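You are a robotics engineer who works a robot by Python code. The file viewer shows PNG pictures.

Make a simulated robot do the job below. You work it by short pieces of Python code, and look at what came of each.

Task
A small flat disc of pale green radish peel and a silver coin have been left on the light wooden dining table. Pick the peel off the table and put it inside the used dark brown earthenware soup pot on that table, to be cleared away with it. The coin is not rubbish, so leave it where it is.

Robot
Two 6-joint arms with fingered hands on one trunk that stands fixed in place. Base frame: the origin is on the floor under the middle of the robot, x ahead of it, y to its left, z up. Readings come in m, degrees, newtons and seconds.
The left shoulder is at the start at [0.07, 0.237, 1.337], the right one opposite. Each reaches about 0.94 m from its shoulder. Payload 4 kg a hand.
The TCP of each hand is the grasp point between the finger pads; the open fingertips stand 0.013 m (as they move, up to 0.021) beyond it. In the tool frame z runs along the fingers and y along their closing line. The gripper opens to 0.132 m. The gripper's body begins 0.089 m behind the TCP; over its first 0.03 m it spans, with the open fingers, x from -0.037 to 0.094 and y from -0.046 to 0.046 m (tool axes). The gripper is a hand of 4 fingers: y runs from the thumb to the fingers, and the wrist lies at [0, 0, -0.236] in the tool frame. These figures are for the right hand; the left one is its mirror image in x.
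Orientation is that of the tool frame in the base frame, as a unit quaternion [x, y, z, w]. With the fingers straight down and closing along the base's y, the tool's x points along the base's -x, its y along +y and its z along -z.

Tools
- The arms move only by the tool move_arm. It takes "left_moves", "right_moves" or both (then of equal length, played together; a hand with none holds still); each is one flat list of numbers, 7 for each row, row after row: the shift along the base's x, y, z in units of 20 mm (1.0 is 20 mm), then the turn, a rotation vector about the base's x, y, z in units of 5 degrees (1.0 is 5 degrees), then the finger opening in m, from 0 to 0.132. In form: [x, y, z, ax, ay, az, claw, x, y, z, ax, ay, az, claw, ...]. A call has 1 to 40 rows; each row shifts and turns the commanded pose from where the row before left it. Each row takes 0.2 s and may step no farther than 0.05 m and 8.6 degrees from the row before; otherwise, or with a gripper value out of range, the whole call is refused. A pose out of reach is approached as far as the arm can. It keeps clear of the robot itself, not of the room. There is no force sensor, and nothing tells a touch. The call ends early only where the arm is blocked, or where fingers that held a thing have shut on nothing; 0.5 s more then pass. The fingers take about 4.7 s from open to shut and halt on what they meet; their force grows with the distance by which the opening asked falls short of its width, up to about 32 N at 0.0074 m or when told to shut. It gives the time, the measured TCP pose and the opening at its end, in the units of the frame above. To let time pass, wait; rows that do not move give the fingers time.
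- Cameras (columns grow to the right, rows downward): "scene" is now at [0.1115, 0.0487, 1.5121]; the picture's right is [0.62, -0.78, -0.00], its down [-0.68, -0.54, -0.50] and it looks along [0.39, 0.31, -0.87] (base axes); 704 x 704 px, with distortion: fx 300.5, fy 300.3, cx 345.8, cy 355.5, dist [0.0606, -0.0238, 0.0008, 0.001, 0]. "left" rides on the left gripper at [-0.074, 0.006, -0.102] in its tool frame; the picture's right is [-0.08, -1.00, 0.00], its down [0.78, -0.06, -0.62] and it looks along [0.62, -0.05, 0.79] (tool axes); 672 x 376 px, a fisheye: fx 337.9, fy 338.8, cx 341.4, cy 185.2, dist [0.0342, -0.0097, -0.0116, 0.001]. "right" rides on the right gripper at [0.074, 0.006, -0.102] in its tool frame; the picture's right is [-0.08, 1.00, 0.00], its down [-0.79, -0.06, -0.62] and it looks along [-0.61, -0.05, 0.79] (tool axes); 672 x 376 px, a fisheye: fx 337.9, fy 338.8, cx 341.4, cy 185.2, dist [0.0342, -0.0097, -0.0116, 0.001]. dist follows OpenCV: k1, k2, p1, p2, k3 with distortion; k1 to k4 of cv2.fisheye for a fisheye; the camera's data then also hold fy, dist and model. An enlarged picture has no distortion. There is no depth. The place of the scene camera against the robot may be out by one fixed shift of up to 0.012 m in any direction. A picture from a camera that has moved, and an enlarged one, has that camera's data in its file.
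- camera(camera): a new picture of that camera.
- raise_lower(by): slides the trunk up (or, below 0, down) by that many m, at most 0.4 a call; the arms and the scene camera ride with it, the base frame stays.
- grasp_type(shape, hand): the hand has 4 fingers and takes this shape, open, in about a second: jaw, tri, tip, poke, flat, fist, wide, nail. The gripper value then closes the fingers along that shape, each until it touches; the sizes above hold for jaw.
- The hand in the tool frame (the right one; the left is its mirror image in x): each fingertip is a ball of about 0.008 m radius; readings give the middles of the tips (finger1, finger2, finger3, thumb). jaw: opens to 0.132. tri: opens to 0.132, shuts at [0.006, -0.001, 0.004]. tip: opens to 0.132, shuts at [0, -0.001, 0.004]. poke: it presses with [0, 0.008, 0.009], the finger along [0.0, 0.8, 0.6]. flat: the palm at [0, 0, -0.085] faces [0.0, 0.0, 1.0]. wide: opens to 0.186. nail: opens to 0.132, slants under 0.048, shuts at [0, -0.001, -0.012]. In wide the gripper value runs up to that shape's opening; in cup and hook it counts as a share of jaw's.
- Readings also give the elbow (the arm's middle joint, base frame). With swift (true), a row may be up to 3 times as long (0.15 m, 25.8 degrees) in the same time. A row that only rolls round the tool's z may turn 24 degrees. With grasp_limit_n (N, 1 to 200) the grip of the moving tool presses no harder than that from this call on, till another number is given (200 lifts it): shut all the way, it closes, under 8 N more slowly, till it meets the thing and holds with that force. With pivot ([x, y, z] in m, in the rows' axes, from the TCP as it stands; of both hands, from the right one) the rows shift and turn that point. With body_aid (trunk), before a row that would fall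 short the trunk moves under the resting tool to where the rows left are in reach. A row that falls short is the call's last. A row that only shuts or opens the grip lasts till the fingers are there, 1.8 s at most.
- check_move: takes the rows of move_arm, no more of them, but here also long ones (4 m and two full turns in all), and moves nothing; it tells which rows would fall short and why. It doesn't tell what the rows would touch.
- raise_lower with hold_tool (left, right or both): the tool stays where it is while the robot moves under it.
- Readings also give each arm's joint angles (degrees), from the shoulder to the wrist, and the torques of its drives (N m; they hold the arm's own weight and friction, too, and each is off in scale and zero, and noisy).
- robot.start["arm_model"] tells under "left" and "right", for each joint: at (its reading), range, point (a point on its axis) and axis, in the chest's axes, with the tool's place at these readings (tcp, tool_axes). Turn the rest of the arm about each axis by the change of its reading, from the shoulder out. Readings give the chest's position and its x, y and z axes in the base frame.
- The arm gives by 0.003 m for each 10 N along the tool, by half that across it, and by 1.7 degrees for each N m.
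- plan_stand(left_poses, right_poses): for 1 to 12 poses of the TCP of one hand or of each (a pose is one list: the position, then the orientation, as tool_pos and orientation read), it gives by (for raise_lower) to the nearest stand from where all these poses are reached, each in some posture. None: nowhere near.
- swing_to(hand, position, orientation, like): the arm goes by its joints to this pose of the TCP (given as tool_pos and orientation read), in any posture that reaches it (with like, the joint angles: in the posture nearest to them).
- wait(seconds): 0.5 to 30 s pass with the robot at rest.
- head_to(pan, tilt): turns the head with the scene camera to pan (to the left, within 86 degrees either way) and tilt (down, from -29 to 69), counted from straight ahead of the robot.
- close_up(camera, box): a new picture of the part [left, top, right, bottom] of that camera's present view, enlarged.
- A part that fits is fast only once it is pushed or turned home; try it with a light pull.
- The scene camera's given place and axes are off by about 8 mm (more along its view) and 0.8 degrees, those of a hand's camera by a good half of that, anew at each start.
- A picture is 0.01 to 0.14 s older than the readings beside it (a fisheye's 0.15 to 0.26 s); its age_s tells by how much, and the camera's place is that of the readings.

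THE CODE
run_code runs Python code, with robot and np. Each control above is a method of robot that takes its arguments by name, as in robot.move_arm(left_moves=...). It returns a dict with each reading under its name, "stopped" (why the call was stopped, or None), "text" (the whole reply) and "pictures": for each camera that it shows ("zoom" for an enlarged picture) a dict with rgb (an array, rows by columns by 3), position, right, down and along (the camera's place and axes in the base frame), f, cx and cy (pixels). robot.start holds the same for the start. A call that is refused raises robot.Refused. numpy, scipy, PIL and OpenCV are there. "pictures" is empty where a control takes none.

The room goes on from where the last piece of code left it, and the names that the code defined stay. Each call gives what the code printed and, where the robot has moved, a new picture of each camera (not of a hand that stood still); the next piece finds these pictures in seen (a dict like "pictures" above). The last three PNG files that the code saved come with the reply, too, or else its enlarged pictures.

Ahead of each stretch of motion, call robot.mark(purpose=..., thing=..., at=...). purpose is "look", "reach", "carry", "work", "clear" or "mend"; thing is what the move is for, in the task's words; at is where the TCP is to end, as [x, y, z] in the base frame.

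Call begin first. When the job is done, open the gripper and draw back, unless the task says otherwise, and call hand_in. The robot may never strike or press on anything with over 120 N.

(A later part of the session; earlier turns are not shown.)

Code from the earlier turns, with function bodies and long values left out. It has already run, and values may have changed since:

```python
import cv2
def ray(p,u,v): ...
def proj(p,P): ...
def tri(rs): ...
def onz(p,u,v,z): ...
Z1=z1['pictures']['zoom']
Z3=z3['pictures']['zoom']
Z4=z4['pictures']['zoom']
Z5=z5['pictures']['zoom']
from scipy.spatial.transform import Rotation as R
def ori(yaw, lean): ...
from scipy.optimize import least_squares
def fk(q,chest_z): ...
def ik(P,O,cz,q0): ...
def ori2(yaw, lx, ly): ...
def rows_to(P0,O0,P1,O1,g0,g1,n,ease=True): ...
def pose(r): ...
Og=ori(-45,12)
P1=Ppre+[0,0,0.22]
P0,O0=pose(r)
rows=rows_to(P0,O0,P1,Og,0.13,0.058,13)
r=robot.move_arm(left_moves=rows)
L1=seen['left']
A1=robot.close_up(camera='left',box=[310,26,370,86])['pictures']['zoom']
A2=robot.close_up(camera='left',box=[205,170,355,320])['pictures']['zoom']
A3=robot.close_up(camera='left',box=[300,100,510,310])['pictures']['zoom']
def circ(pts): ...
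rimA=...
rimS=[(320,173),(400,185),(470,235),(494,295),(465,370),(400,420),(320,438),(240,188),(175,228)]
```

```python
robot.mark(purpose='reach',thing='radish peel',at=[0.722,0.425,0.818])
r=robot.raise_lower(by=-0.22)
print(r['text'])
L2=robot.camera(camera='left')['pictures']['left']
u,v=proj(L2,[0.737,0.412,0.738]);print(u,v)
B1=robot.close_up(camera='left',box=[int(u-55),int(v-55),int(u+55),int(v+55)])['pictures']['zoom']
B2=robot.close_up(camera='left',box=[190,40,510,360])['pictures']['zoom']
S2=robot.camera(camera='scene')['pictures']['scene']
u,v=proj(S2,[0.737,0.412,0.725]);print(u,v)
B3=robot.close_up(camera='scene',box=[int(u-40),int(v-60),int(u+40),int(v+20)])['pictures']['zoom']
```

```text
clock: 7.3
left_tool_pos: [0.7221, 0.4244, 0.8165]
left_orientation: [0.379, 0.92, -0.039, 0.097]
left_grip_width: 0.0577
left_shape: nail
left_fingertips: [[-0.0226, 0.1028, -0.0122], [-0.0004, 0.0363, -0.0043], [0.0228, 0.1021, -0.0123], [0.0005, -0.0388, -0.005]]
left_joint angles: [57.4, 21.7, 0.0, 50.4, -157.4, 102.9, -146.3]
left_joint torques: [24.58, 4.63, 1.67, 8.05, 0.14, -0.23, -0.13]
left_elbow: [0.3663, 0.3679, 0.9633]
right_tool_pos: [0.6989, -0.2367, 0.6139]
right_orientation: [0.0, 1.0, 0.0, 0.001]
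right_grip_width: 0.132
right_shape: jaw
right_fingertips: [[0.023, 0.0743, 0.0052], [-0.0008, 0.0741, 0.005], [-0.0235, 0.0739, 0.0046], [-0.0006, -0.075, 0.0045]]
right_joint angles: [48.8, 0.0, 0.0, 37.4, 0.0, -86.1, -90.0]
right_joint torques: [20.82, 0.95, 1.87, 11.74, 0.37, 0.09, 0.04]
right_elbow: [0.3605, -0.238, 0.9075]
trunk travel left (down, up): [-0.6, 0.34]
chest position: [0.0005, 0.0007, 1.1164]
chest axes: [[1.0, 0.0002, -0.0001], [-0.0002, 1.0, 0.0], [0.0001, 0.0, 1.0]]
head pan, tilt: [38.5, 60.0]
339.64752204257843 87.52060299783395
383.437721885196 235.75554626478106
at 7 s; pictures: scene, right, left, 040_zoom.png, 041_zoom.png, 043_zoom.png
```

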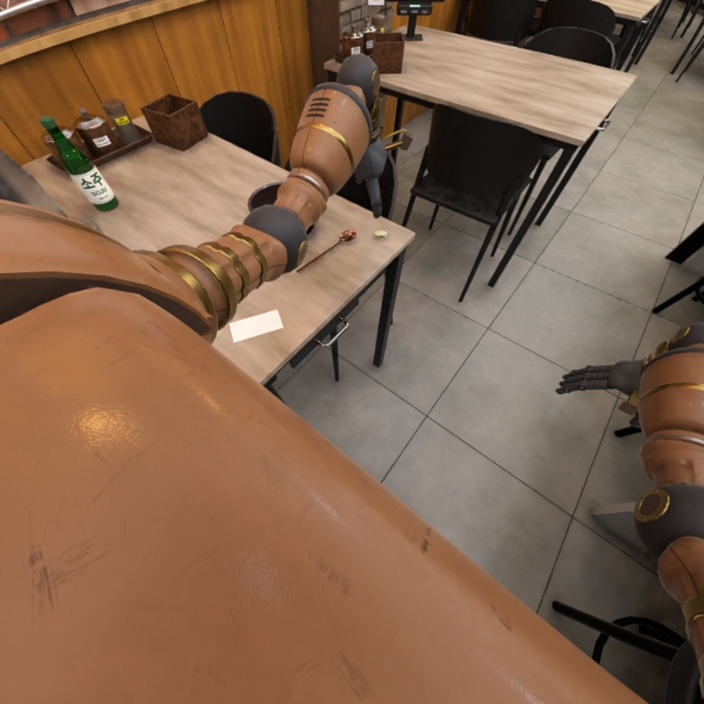

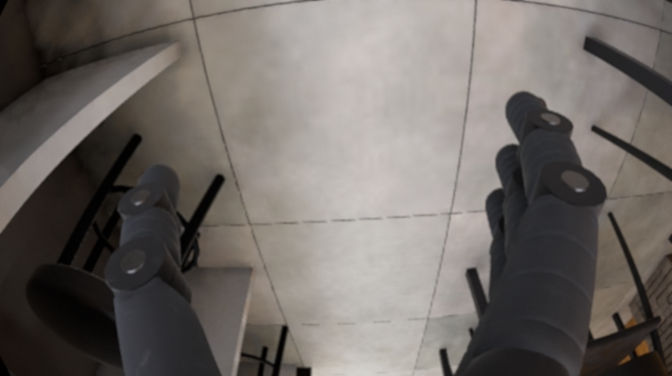

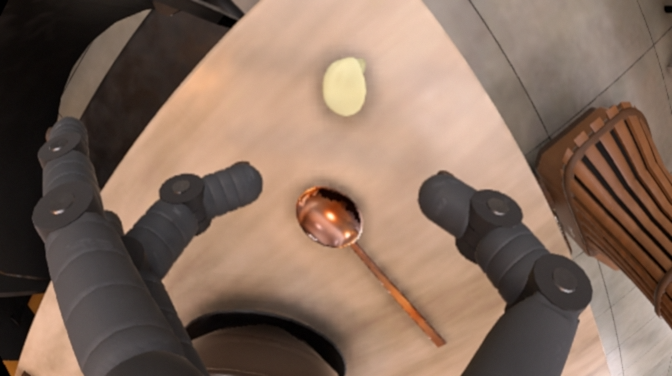

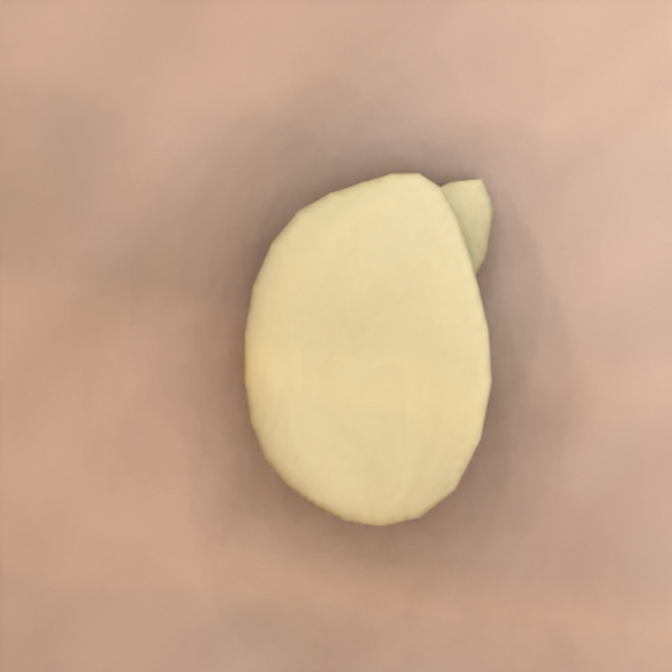

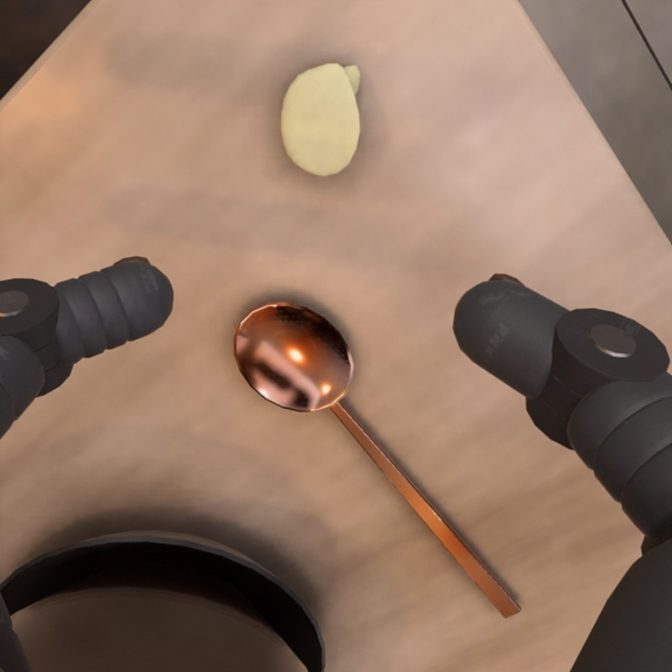

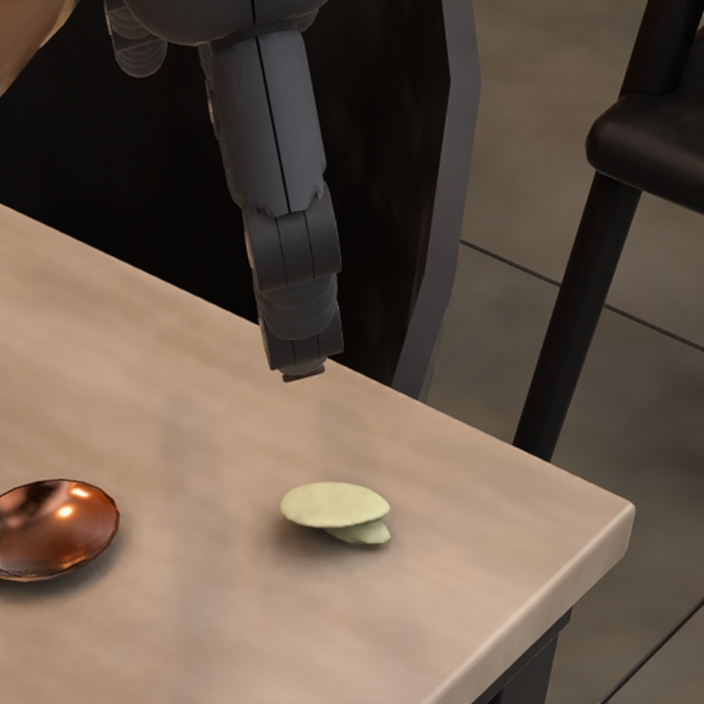

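```python
C1=robot.close_up(camera='scene',box=[222,255,312,345])['pictures']['zoom']
C2=robot.close_up(camera='left',box=[190,130,290,230])['pictures']['zoom']
C3=robot.close_up(camera='left',box=[400,150,500,250])['pictures']['zoom']
```

```text
at 7 s; pictures: 045_zoom.png, 046_zoom.png, 047_zoom.png
```

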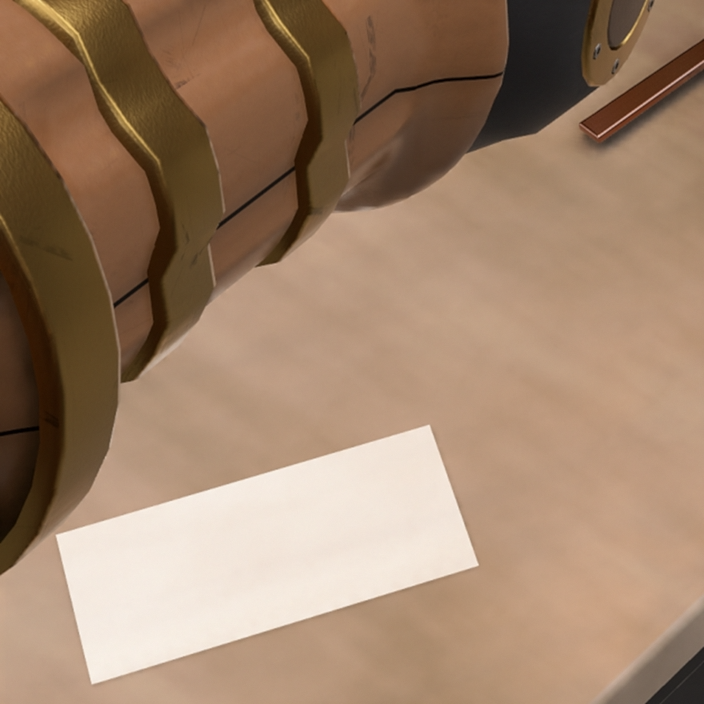

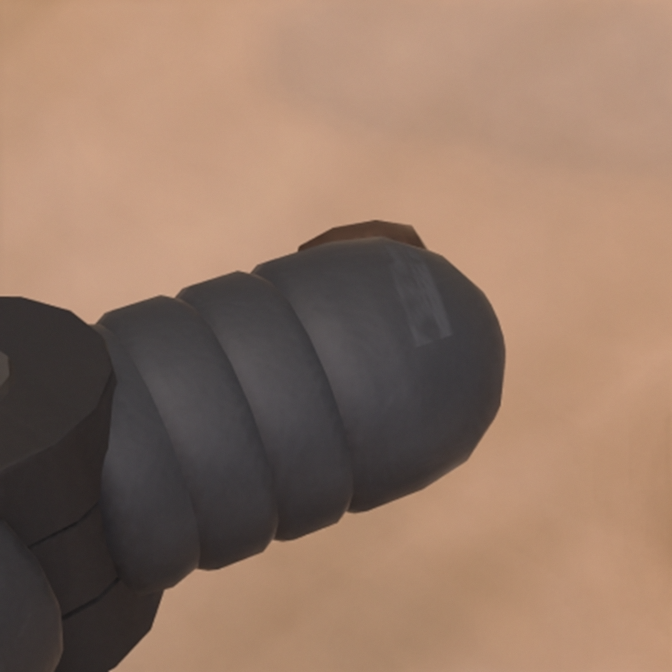

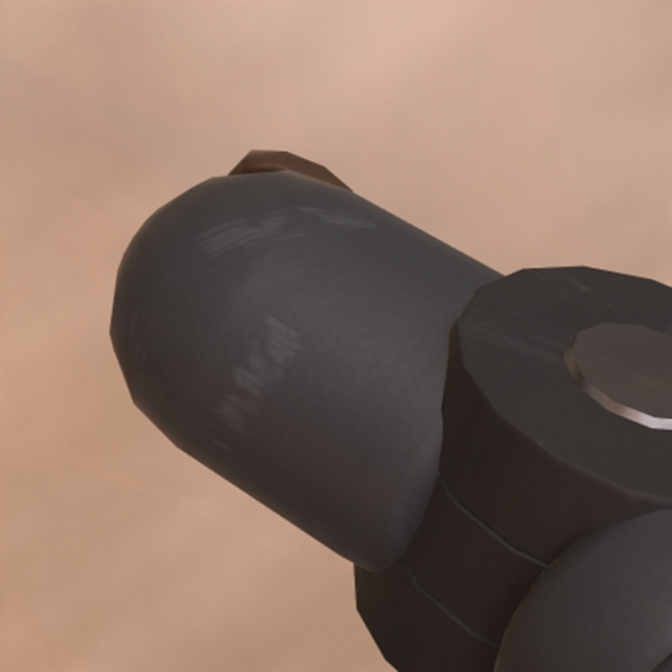

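```python
Pc,Oc=pose(r)
def adj(p,e):
    M=np.c_[p['right'],p['down'],p['along']]
    q=dict(p);M2=M@R.from_rotvec(e[3:]).as_matrix()
    q['position']=p['position']+M@e[:3];q['right'],q['down'],q['along']=M2.T
    return q
obs={'coin':[('h',Z5,116.5,163),('h',A3,271,543.5),('s',Z1,97,450)],
'p1':[('h',Z5,469,311),('s',Z1,185,582),('s',C1,430,425)],
'p2':[('h',Z5,579,394),('s',Z1,208,649),('s',C1,479,566)],
'p3':[('h',Z5,388,594),('s',C1,92,684)],
'p4':[('h',Z5,285,533),('s',Z1,23,635),('s',C1,56,534),('h',A3,498,614)],
'sp':[('h',A3,309,382),('h',B2,513,613),('s',Z1,253,436),('s',C1,590,131)],
'tip':[('h',A1,362,228),('h',B1,419,173),('s',Z4,421,328),('s',B3,390,508)],
'flap':[('h',A1,404,233.5),('h',B1,482,179),('s',Z4,422,368),('s',B3,390,537)],
}
names=list(obs)
X0=np.array([tri([ray(p,u,v) for _,p,u,v in obs[n]])[0] for n in names])
ft=np.array(r['left_fingertips'])
fobs=[(C2,Pc+Oc.apply(ft[1]),378,362),(C3,Pc+Oc.apply(ft[3]),255,318)]
for p,P,u,v in fobs: print('finger',proj(p,P),(u,v),p['f'])
def res(x,usef=True):
    eh,es=x[:6],x[6:12];zt=x[12];X=x[13:].reshape(-1,3);out=[]
    for n,P in zip(names,X):
        for c,p,u,v in obs[n]:
            q=adj(p,eh if c=='h' else es);d=np.linalg.norm(P-q['position'])
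            out+=list((proj(q,P)-[u,v])/p['f']*d/np.hypot(0.0005,0.0015*d))
        if n in('p1','p2','p3','p4'): out.append((P[2]-zt-0.0003)/0.0003)
        if n=='coin': out.append((P[2]-zt-0.002)/0.0005)
    if usef:
        for p,P,u,v in fobs: out+=list((proj(adj(p,eh),P)-[u,v])/p['f']*0.125/0.001)
    out+=list(eh[:3]/0.003)+list(eh[3:]/np.radians(0.3))+list(es[:3]/[0.005,0.005,0.008])+list(es[3:]/np.radians(0.5))
    return np.array(out)
for uf in (False,True):
    s=least_squares(res,np.r_[np.zeros(12),0.733,X0.ravel()],args=(uf,),x_scale=0.01)
    sd=np.sqrt(np.diag(np.linalg.inv(s.jac.T@s.jac)))
    print('cost',s.cost,'eh',s.x[:3],np.degrees(s.x[3:6]),'es',s.x[6:9],np.degrees(s.x[9:12]),'zt',s.x[12],sd[12])
    for n,P,e in zip(names,s.x[13:].reshape(-1,3),sd[13:].reshape(-1,3)):print(n,P,e)
    eh,es=s.x[:6],s.x[6:12]
    print('mid',tri([ray(adj(B1,eh),368,350),ray(adj(B3,es),335,505),ray(adj(Z4,es),345,323)]))
    print('near',tri([ray(adj(B1,eh),491,365),ray(adj(B3,es),330,528),ray(adj(Z4,es),338,361)]))
    print('far',tri([ray(adj(B1,eh),245,350),ray(adj(B3,es),333,482),ray(adj(Z4,es),343,285)]))
    print('end',tri([ray(adj(B1,eh),380,527),ray(adj(B3,es),280,506),ray(adj(Z4,es),269,326)]))
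```

```text
finger [390.5362 298.035 ] (378, 362) 2049.2
finger [263.6231 262.4293] (255, 318) 2010.9
cost 15.100005281915296 eh [-0.0036 -0.001  -0.0015] [0.2339 0.4982 0.2813] es [ 0.0143 -0.0042  0.0197] [ 0.6518 -0.0269  0.0542] zt 0.7345207274094008 0.0031526615510186727
coin [0.4206 0.5697 0.7364] [0.0021 0.002  0.0032]
p1 [0.3813 0.4465 0.7348] [0.0018 0.0017 0.0032]
p2 [0.3539 0.3991 0.7348] [0.0017 0.0016 0.0032]
p3 [0.2592 0.4541 0.7348] [0.002  0.0018 0.0032]
p4 [0.2865 0.5013 0.7349] [0.002  0.0019 0.0032]
sp [0.496  0.4895 0.7384] [0.002  0.0018 0.0029]
tip [0.7487 0.3947 0.742 ] [0.0019 0.0019 0.0038]
flap [0.7437 0.3903 0.7366] [0.0019 0.0018 0.0038]
mid (array([0.7393, 0.4085, 0.7422]), [np.float64(0.0003834862534593174), np.float64(0.00027462086307160637), np.float64(0.000643775842893016)])
near (array([0.7293, 0.402 , 0.7427]), [np.float64(0.001793730575172147), np.float64(0.0014174156767793455), np.float64(0.00037760249919925864)])
far (array([0.748 , 0.4162, 0.7421]), [np.float64(0.0020629738764726784), np.float64(0.000665291560170984), np.float64(0.0014733310938793653)])
end (array([0.7254, 0.4192, 0.7453]), [np.float64(0.00018529276043172073), np.float64(0.0005818817729937382), np.float64(0.0004951174439707371)])
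cost 16.712323760145946 eh [-0.0007 -0.0029  0.0004] [0.2799 0.4027 0.3649] es [ 0.0153 -0.0045  0.0226] [0.54   0.0366 0.0922] zt 0.7330145448989569 0.002126187415636472
coin [0.4216 0.567  0.7349] [0.0014 0.001  0.0022]
p1 [0.3823 0.4443 0.7333] [0.0013 0.0009 0.0021]
p2 [0.3549 0.3972 0.7333] [0.0012 0.001  0.0021]
p3 [0.2606 0.4522 0.7333] [0.0016 0.0011 0.0021]
p4 [0.2878 0.4991 0.7333] [0.0015 0.001  0.0021]
sp [0.4964 0.4869 0.7368] [0.0014 0.0009 0.0019]
tip [0.7478 0.3919 0.7408] [0.0009 0.0009 0.0031]
flap [0.7428 0.3876 0.7354] [0.001  0.0009 0.003 ]
mid (array([0.7385, 0.4056, 0.7411]), [np.float64(0.00041152033679174853), np.float64(0.0004232844956079903), np.float64(0.0007788956838558759)])
near (array([0.7286, 0.3992, 0.7415]), [np.float64(0.001747250577459353), np.float64(0.0014746333955916744), np.float64(0.00036481839676423647)])
far (array([0.7472, 0.4133, 0.741 ]), [np.float64(0.002068178048445894), np.float64(0.0007192952946891517), np.float64(0.0015805354319123118)])
end (array([0.7247, 0.4163, 0.7442]), [np.float64(0.00020259137500125944), np.float64(0.0007423496898026716), np.float64(0.0006935817402167264)])
at 7 s; pictures: none, as the robot has not moved
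```

```python
out=[(419,173),(442,187),(462,235),(478,280),(488,330),(491,380),(481,440),(456,490),(420,518),(380,527),(335,517),(290,487),(262,450),(247,400),(245,345),(253,285),(272,243),(298,211),(330,193),(390,174)]
Q=np.array([onz(adj(B1,eh),u,v,0.7415) for u,v in out])
for yaw in range(-65,-24,5):
    y=np.array([-np.sin(np.radians(yaw)),np.cos(np.radians(yaw)),0]);w=Q@y
    print(yaw,round(w.max()-w.min(),4))
m=cv2.moments((Q[:,:2]*1000).astype(np.float32));cen=np.array([m['m10'],m['m01']])/m['m00']/1000
print(cen)
Pt=np.array([cen[0]+0.001,cen[1]-0.0005,0.757])
rows=rows_to(Pc,Oc,Pt,Og,0.05,0.038,7)
print(robot.check_move(left_moves=rows+[0,0,-1.4,0,0,0,0.038])['text'])
```

```text
-65 0.0269
-60 0.0264
-55 0.0258
-50 0.0249
-45 0.0246
-40 0.0244
-35 0.0244
-30 0.0247
-25 0.025
[0.7376 0.4063]
every row is in reach
left fingertips at the last pose, as now bent (base frame): [[0.826, 0.465, 0.747], [0.764, 0.432, 0.734], [0.794, 0.496, 0.737], [0.711, 0.38, 0.735]]
at 7 s; pictures: scene
```

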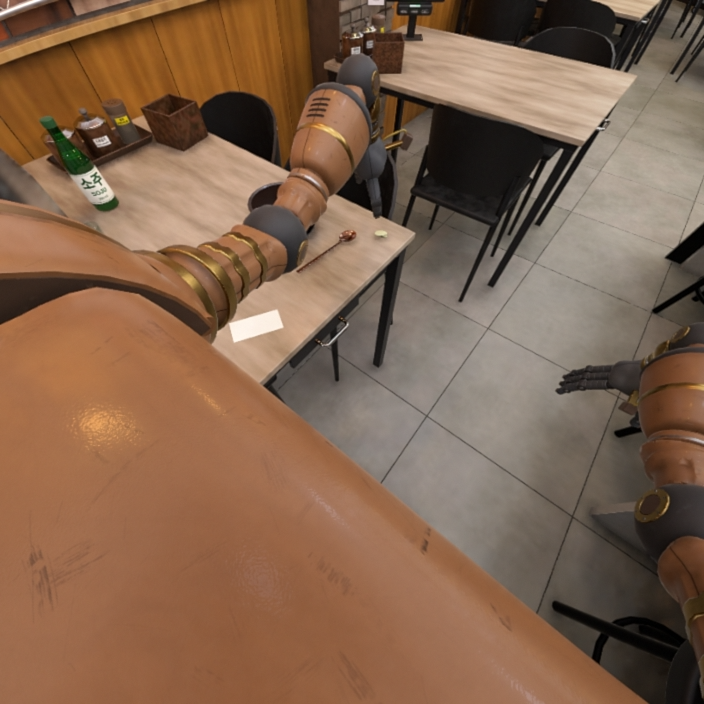

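```python
robot.mark(purpose='reach',thing='radish peel',at=[float(Pt[0]),float(Pt[1]),0.735])
Pt=np.array([cen[0]+0.001,cen[1]-0.0005,0.755])
r=robot.move_arm(left_moves=rows_to(Pc,Oc,Pt,Og,0.045,0.038,7))
def show(r):
    print('\n'.join(l for l in r['text'].split('\n') if not l.startswith(('right','chest','trunk','head'))), r['stopped'])
show(r)
def look(r):
    P,O=pose(r)
    a=robot.close_up(camera='left',box=[250,85,440,275])['pictures']['zoom']
    u,v=proj(adj(S2,es),P)
    b=robot.close_up(camera='scene',box=[int(u-25),int(v-25),int(u+25),int(v+25)])['pictures']['zoom']
    return a,b
D1,D2=look(r)
```

```text
clock: 9.0
left_tool_pos: [0.7379, 0.4059, 0.7557]
left_orientation: [0.383, 0.918, -0.04, 0.095]
left_grip_width: 0.0381
left_shape: nail
left_fingertips: [[-0.0226, 0.1028, -0.0122], [0.0, 0.0282, -0.0119], [0.0228, 0.1021, -0.0123], [-0.0004, -0.0287, -0.0125]]
left_joint angles: [57.9, 18.6, 0.0, 40.1, -159.9, 93.1, -148.5]
left_joint torques: [24.99, 4.11, 1.86, 8.37, 0.12, -0.11, -0.1]
left_elbow: [0.3734, 0.3498, 0.9631]
left joints allow a turn about the tool's z of: [20.0, -320.0] None
at 9 s; pictures: scene, left, 051_zoom.png, 052_zoom.png
```

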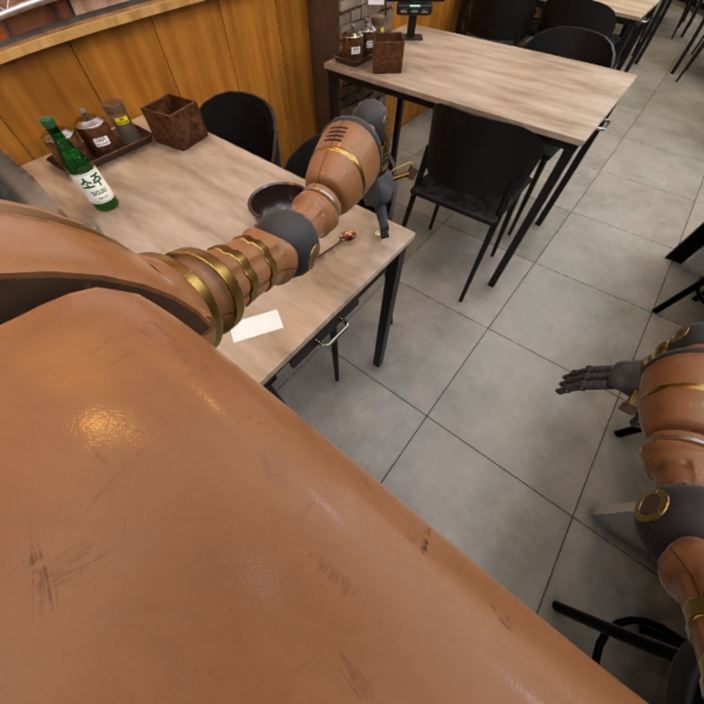

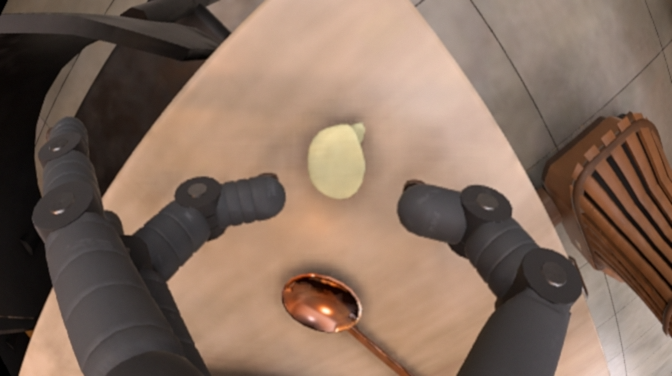

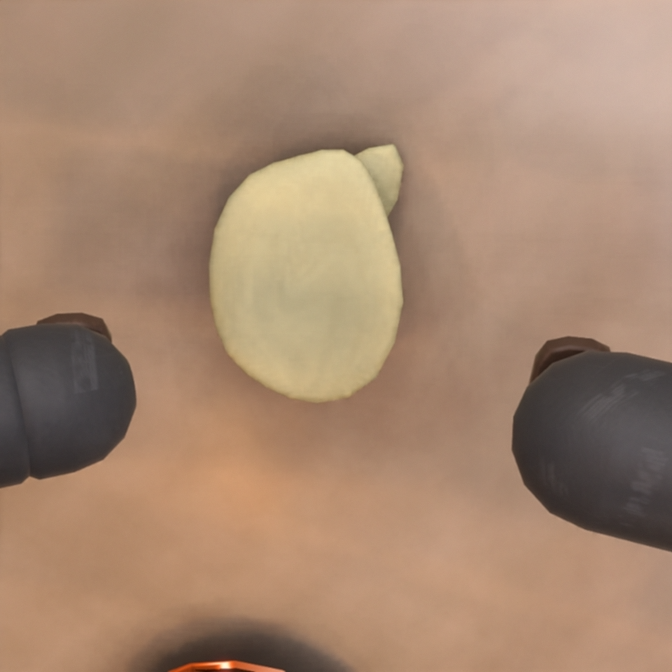

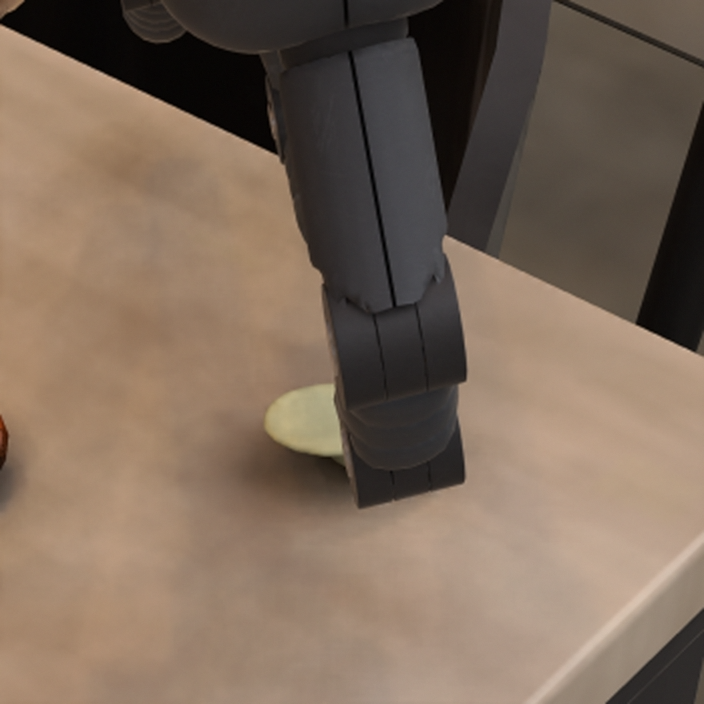

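```python
Pd,Od=pose(r);ft=np.array(r['left_fingertips']);L3=seen['left']
obs['tip'].append(('h',D1,343,150));obs['flap'].append(('h',D1,394,144))
fobs+=[(D1,Pd+Od.apply(ft[1]),66,394),(D1,Pd+Od.apply(ft[3]),596,438)]
s=least_squares(res,s.x,args=(True,),x_scale=0.01)
sd=np.sqrt(np.diag(np.linalg.inv(s.jac.T@s.jac)))
print('cost',s.cost,'eh',s.x[:3],np.degrees(s.x[3:6]),'es',s.x[6:9],np.degrees(s.x[9:12]),'zt',s.x[12],sd[12])
for n,P,e in zip(names,s.x[13:].reshape(-1,3),sd[13:].reshape(-1,3)):print(n,P,e)
eh,es=s.x[:6],s.x[6:12]
for n,a,b,c in [('mid',(368,350),(306,280),(335,505)),('near',(491,380),(403,303),(330,528)),('far',(245,350),(209,275),(333,482)),('end',(380,527),(318,403),(280,506))]:
    P,e=tri([ray(adj(B1,eh),*a),ray(adj(D1,eh),*b)]);P2,e2=tri([ray(adj(B1,eh),*a),ray(adj(D1,eh),*b),ray(adj(B3,es),*c)])
    print(n,P,P2,Od.inv().apply(P2-Pd))
print('tips',Pd+Od.apply(ft[1]),Pd+Od.apply(ft[3]),'mid',Pd+Od.apply((ft[1]+ft[3])/2))
def ontoolx(p,u,v,x):
    o,d=ray(adj(p,eh),u,v);o=Od.inv().apply(o-Pd);d=Od.inv().apply(d);return o+d*(x-o[0])/d[0]
print('thumb knuckle',ontoolx(L3,487,203,-0.0115),'finger knuckle',ontoolx(L3,197,190,-0.0105))
print('nails',ontoolx(D1,100,318,-0.005),ontoolx(D1,550,340,-0.006))
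```

```text
cost 26.839624196578473 eh [-0.0007 -0.0022 -0.0005] [0.3805 0.2821 0.2326] es [ 0.0141 -0.004   0.0251] [0.4786 0.0345 0.2976] zt 0.7315715278934833 0.0018907184516372935
coin [0.4215 0.5681 0.7334] [0.0013 0.0009 0.0019]
p1 [0.3821 0.4448 0.7318] [0.0012 0.0008 0.0019]
p2 [0.3546 0.3976 0.7319] [0.0012 0.0009 0.0019]
p3 [0.2602 0.4528 0.7319] [0.0015 0.001  0.0019]
p4 [0.2875 0.4998 0.7319] [0.0014 0.0009 0.0019]
sp [0.4958 0.4872 0.7359] [0.0013 0.0008 0.0016]
tip [0.7487 0.3925 0.7359] [0.0008 0.0008 0.0024]
flap [0.7437 0.388  0.7305] [0.0008 0.0007 0.0023]
mid [0.738  0.4076 0.7324] [0.7391 0.4068 0.7366] [0.0037 0.0015 0.0187]
near [0.7275 0.3998 0.7335] [0.7284 0.3998 0.7376] [ 0.006  -0.011   0.0173]
far [0.7462 0.4177 0.7294] [0.7477 0.4153 0.7363] [0.0037 0.0136 0.019 ]
end [0.7228 0.4188 0.7316] [0.7252 0.4172 0.7392] [ 0.02   -0.0011  0.0126]
tips [0.7562 0.4275 0.7673] [0.716  0.3873 0.768 ] mid [0.7361 0.4074 0.7677]
thumb knuckle [-0.0115 -0.0475 -0.0211] finger knuckle [-0.0105  0.048  -0.0216]
nails [-0.005   0.0248 -0.0034] [-0.006  -0.0236 -0.0038]
at 9 s; pictures: none, as the robot has not moved
```

```python
Pg=np.array([0.7408,0.4046,0.7285])
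robot.mark(purpose='reach',thing='radish peel',at=[float(x) for x in Pg])
r=robot.move_arm(left_moves=rows_to(Pd,Od,Pg,Od,0.038,0.038,5))
show(r)
E1,E2=look(r)
```

```text
clock: 10.4
left_tool_pos: [0.7426, 0.4046, 0.7276]
left_orientation: [0.383, 0.918, -0.039, 0.096]
left_grip_width: 0.0378
left_shape: nail
left_fingertips: [[-0.0226, 0.1028, -0.0122], [0.0, 0.0282, -0.0119], [0.0232, 0.1029, -0.0138], [-0.0004, -0.0287, -0.0125]]
left_joint angles: [58.6, 17.9, 0.0, 34.2, -160.6, 87.9, -149.8]
left_joint torques: [24.39, 3.36, 1.96, 7.84, 0.03, -0.03, -0.11]
left_elbow: [0.3782, 0.3464, 0.9647]
left joints allow a turn about the tool's z of: [20.0, -320.0] None
at 10 s; pictures: scene, left, 055_zoom.png, 056_zoom.png
```

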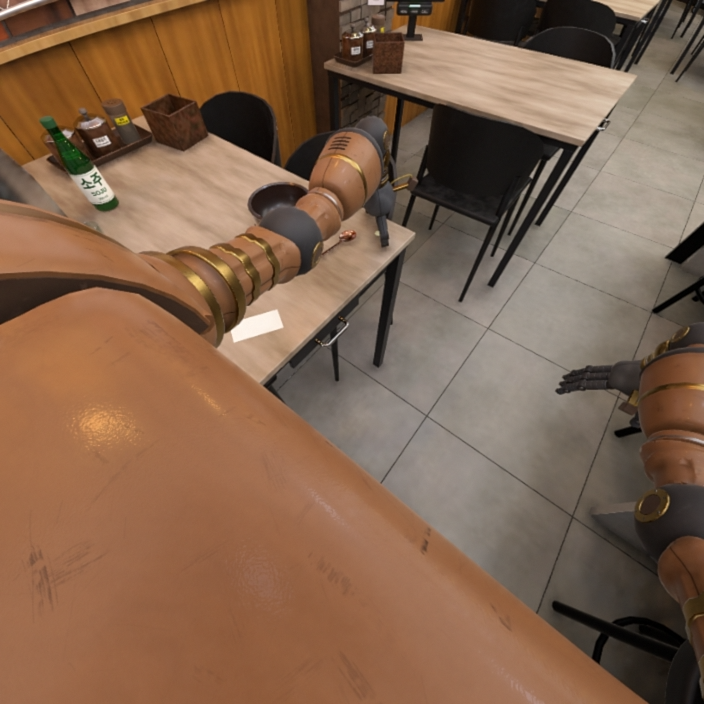

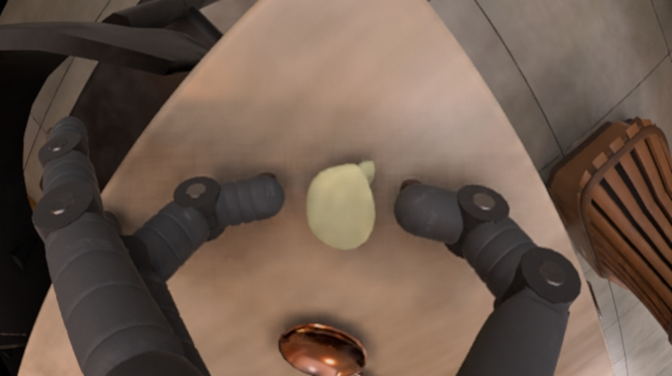

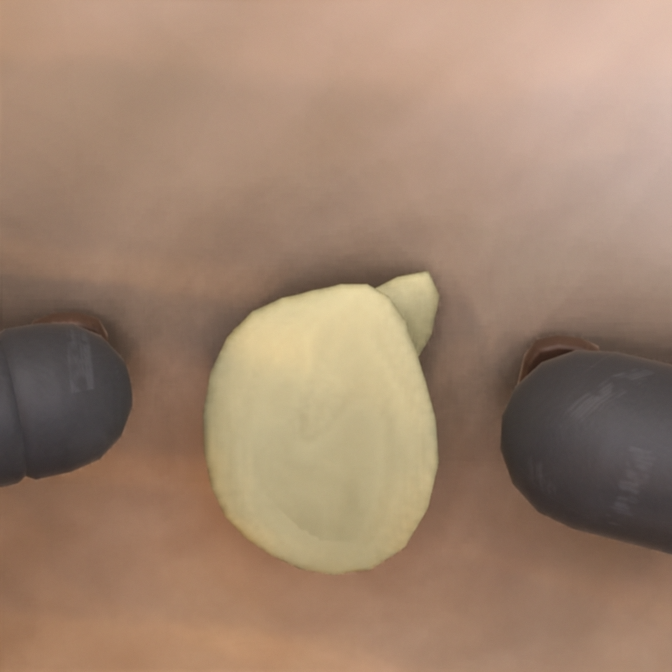

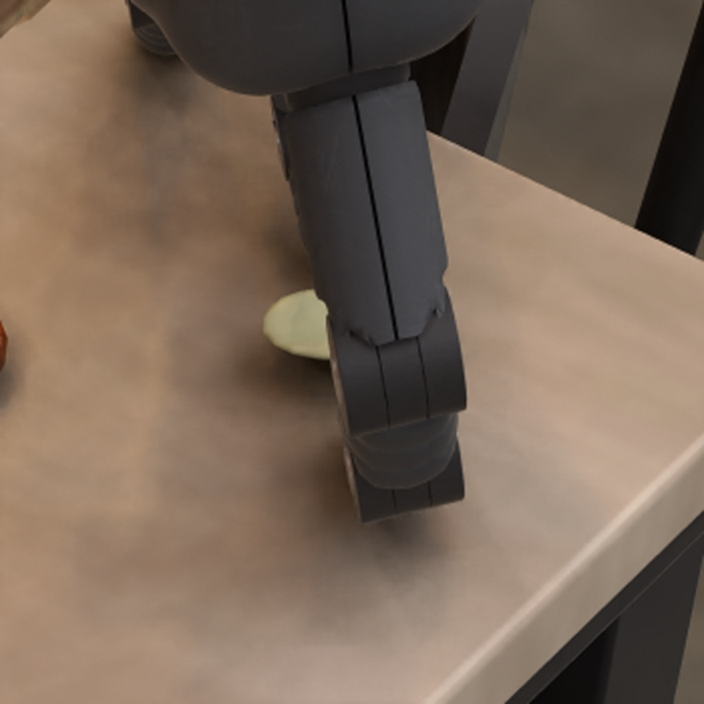

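```python
Pe,Oe=pose(r);ft=np.array(r['left_fingertips'])
obs['tip'].append(('h',E1,366,284));obs['flap'].append(('h',E1,428,271))
s=least_squares(res,s.x,args=(True,),x_scale=0.01)
sd=np.sqrt(np.diag(np.linalg.inv(s.jac.T@s.jac)))
print('cost',s.cost,'eh',s.x[:3],np.degrees(s.x[3:6]),'zt',s.x[12],sd[12])
for n,P,e in list(zip(names,s.x[13:].reshape(-1,3),sd[13:].reshape(-1,3)))[-3:]:print(n,P,e)
eh,es=s.x[:6],s.x[6:12]
for n,a,b,c in [('near',(491,380),(403,303),(438,462)),('far',(245,350),(209,275),(204,425)),('end',(380,527),(318,403),(336,574))]:
    P,e=tri([ray(adj(B1,eh),*a),ray(adj(D1,eh),*b),ray(adj(E1,eh),*c)])
    print(n,P,Oe.inv().apply(P-Pe))
print(Pe+Oe.apply(ft))
```

```text
cost 40.22917242687367 eh [-0.0004 -0.0024 -0.0008] [0.3078 0.1933 0.1535] zt 0.7319211634841835 0.0018744490528071458
sp [0.4964 0.4873 0.7368] [0.0013 0.0008 0.0016]
tip [0.7492 0.3929 0.7398] [0.0008 0.0007 0.0021]
flap [0.7442 0.3885 0.7343] [0.0008 0.0007 0.0021]
near [0.73   0.3994 0.743 ] [ 0.0019 -0.0126 -0.0161]
far [0.7479 0.4162 0.7393] [ 0.0021  0.0119 -0.0124]
end [0.7257 0.4172 0.7419] [ 0.0174 -0.0031 -0.0182]
[[0.8294 0.463  0.7444]
 [0.7609 0.4262 0.7393]
 [0.7977 0.4951 0.7365]
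 [0.7207 0.3859 0.7399]]
at 10 s; pictures: none, as the robot has not moved
```

```python
robot.mark(purpose='reach',thing='radish peel',at=[0.7420,0.4050,0.726])
r=robot.move_arm(left_moves=[-0.025,0.02,-0.075,0,0,0,0.034, 0,0,0,0,0,0,0.0],grasp_limit_n=5)
show(r)
F1,F2=look(r)
```

```text
clock: 11.3
left_tool_pos: [0.7432, 0.405, 0.7288]
left_orientation: [0.384, 0.918, -0.035, 0.097]
left_grip_width: 0.0315
left_shape: nail
left_fingertips: [[-0.0232, 0.093, -0.0054], [0.0002, 0.021, -0.0129], [0.0225, 0.102, -0.012], [0.0006, -0.0236, -0.014]]
left_joint angles: [58.3, 17.9, 0.0, 34.9, -160.7, 87.9, -149.9]
left_joint torques: [22.67, 3.64, 1.79, 6.63, 0.14, 0.36, -0.04]
left_elbow: [0.3755, 0.3435, 0.9635]
left joints allow a turn about the tool's z of: [20.0, -320.0] None
at 12 s; pictures: scene, left, 059_zoom.png, 060_zoom.png
```

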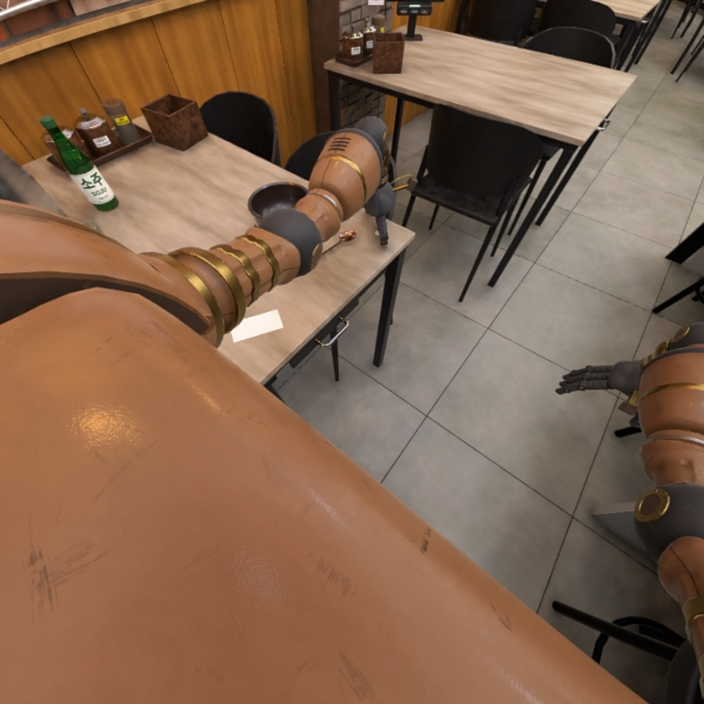

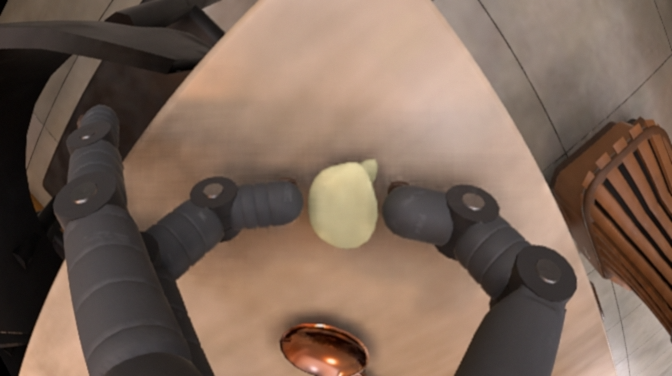

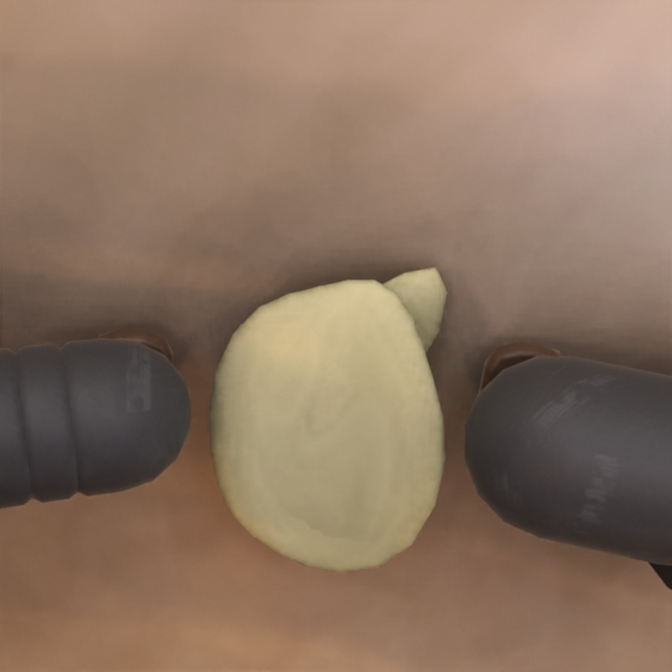

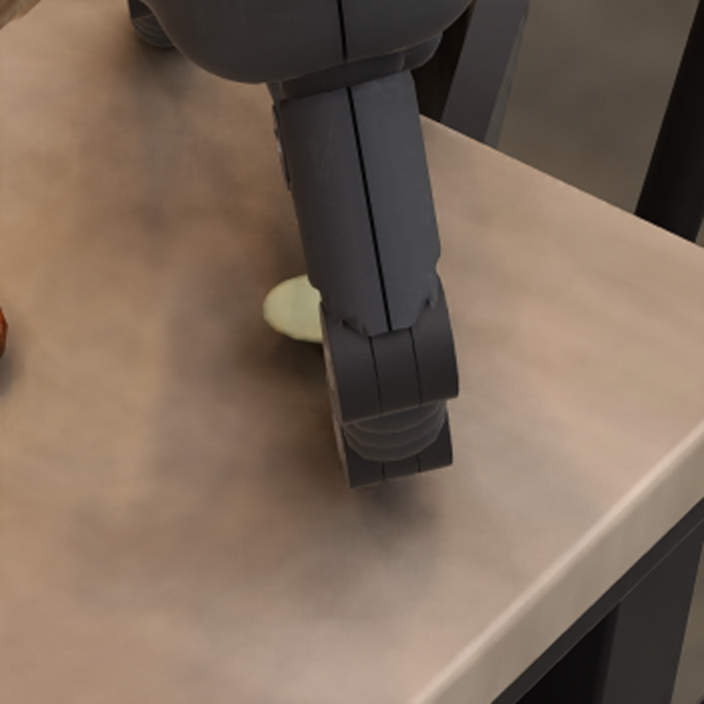

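```python
r=robot.wait(seconds=1.0)
show(r)
F1,F2=look(r)
```

```text
clock: 12.5
left_tool_pos: [0.7433, 0.4052, 0.7293]
left_orientation: [0.384, 0.918, -0.034, 0.098]
left_grip_width: 0.0225
left_shape: nail
left_fingertips: [[-0.0228, 0.0824, 0.002], [0.0, 0.0178, -0.0118], [0.0229, 0.1, -0.0113], [-0.0005, -0.0204, -0.0129]]
left_joint angles: [58.2, 17.9, 0.0, 35.1, -160.7, 87.9, -149.9]
left_joint torques: [22.52, 3.28, 1.76, 6.39, 0.24, 0.43, 0.01]
left_elbow: [0.3755, 0.3435, 0.9635] None
at 13 s; pictures: scene, left, 063_zoom.png, 064_zoom.png
```

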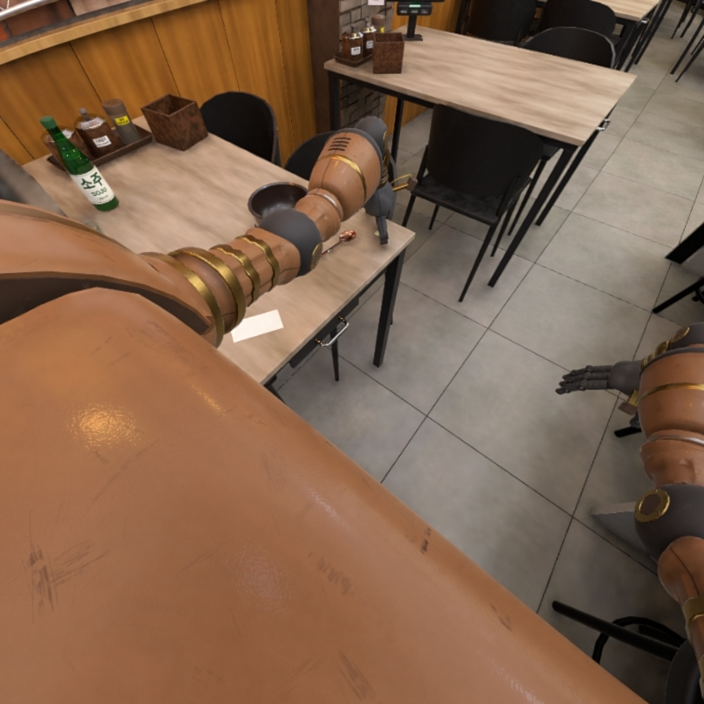

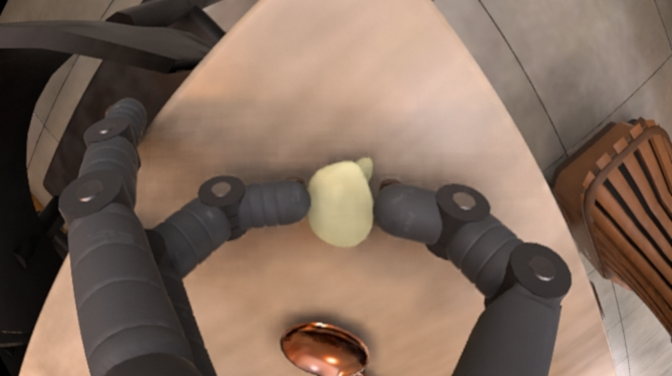

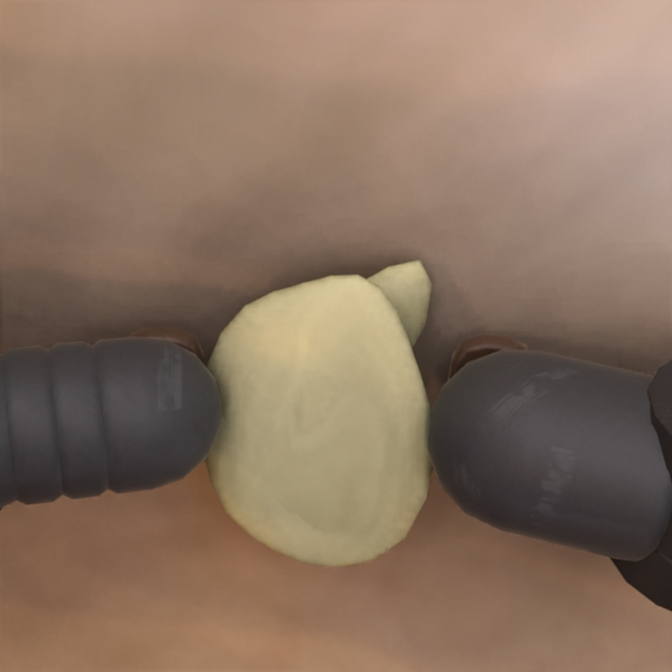

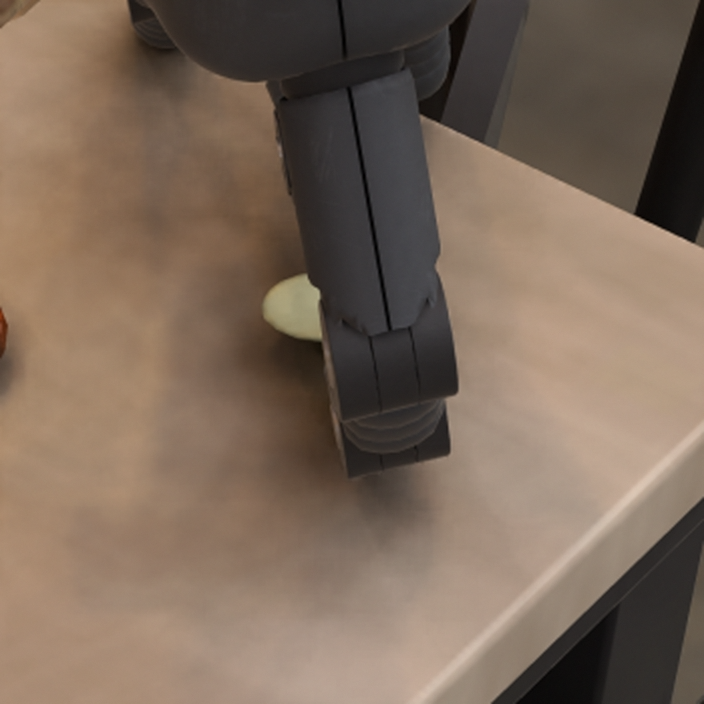

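```python
robot.mark(purpose='carry',thing='radish peel',at=[0.742,0.405,0.765])
r=robot.move_arm(left_moves=[0,0,0.3,0,0,0,0]+[0,0,0.4,0,0,0,0]*4)
show(r)
G1,G2=look(r)
for z in (0.80,0.81,0.82,0.83):
    print(z,circ([onz(adj(A2,eh),*q,z) for q in rimA]),circ([onz(adj(Z3,es),*q,z) for q in rimS]))
```

```text
clock: 13.9
left_tool_pos: [0.7412, 0.4045, 0.7639]
left_orientation: [0.383, 0.918, -0.04, 0.096]
left_grip_width: 0.022
left_shape: nail
left_fingertips: [[-0.0225, 0.0887, -0.0032], [-0.0005, 0.0191, -0.0101], [0.0233, 0.0911, -0.003], [-0.0005, -0.0204, -0.0129]]
left_joint angles: [58.8, 18.5, 0.0, 39.8, -160.2, 93.6, -148.4]
left_joint torques: [26.32, 4.16, 1.81, 7.95, 0.03, -0.11, -0.16]
left_elbow: [0.3766, 0.3513, 0.9676]
left joints allow a turn about the tool's z of: [20.0, -320.0] None
0.8 (array([0.5961, 0.637 ]), np.float64(0.08505081559362854)) (array([0.607 , 0.6359]), np.float64(0.08503101270459298))
0.81 (array([0.601, 0.63 ]), np.float64(0.08263825897544605)) (array([0.6001, 0.6274]), np.float64(0.08380761300915555))
0.82 (array([0.6058, 0.6231]), np.float64(0.08022570235725819)) (array([0.5933, 0.6189]), np.float64(0.08258421331372075))
0.83 (array([0.6106, 0.6162]), np.float64(0.07781314573907942)) (array([0.5865, 0.6104]), np.float64(0.08136081361828458))
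at 14 s; pictures: scene, left, 067_zoom.png, 068_zoom.png
```

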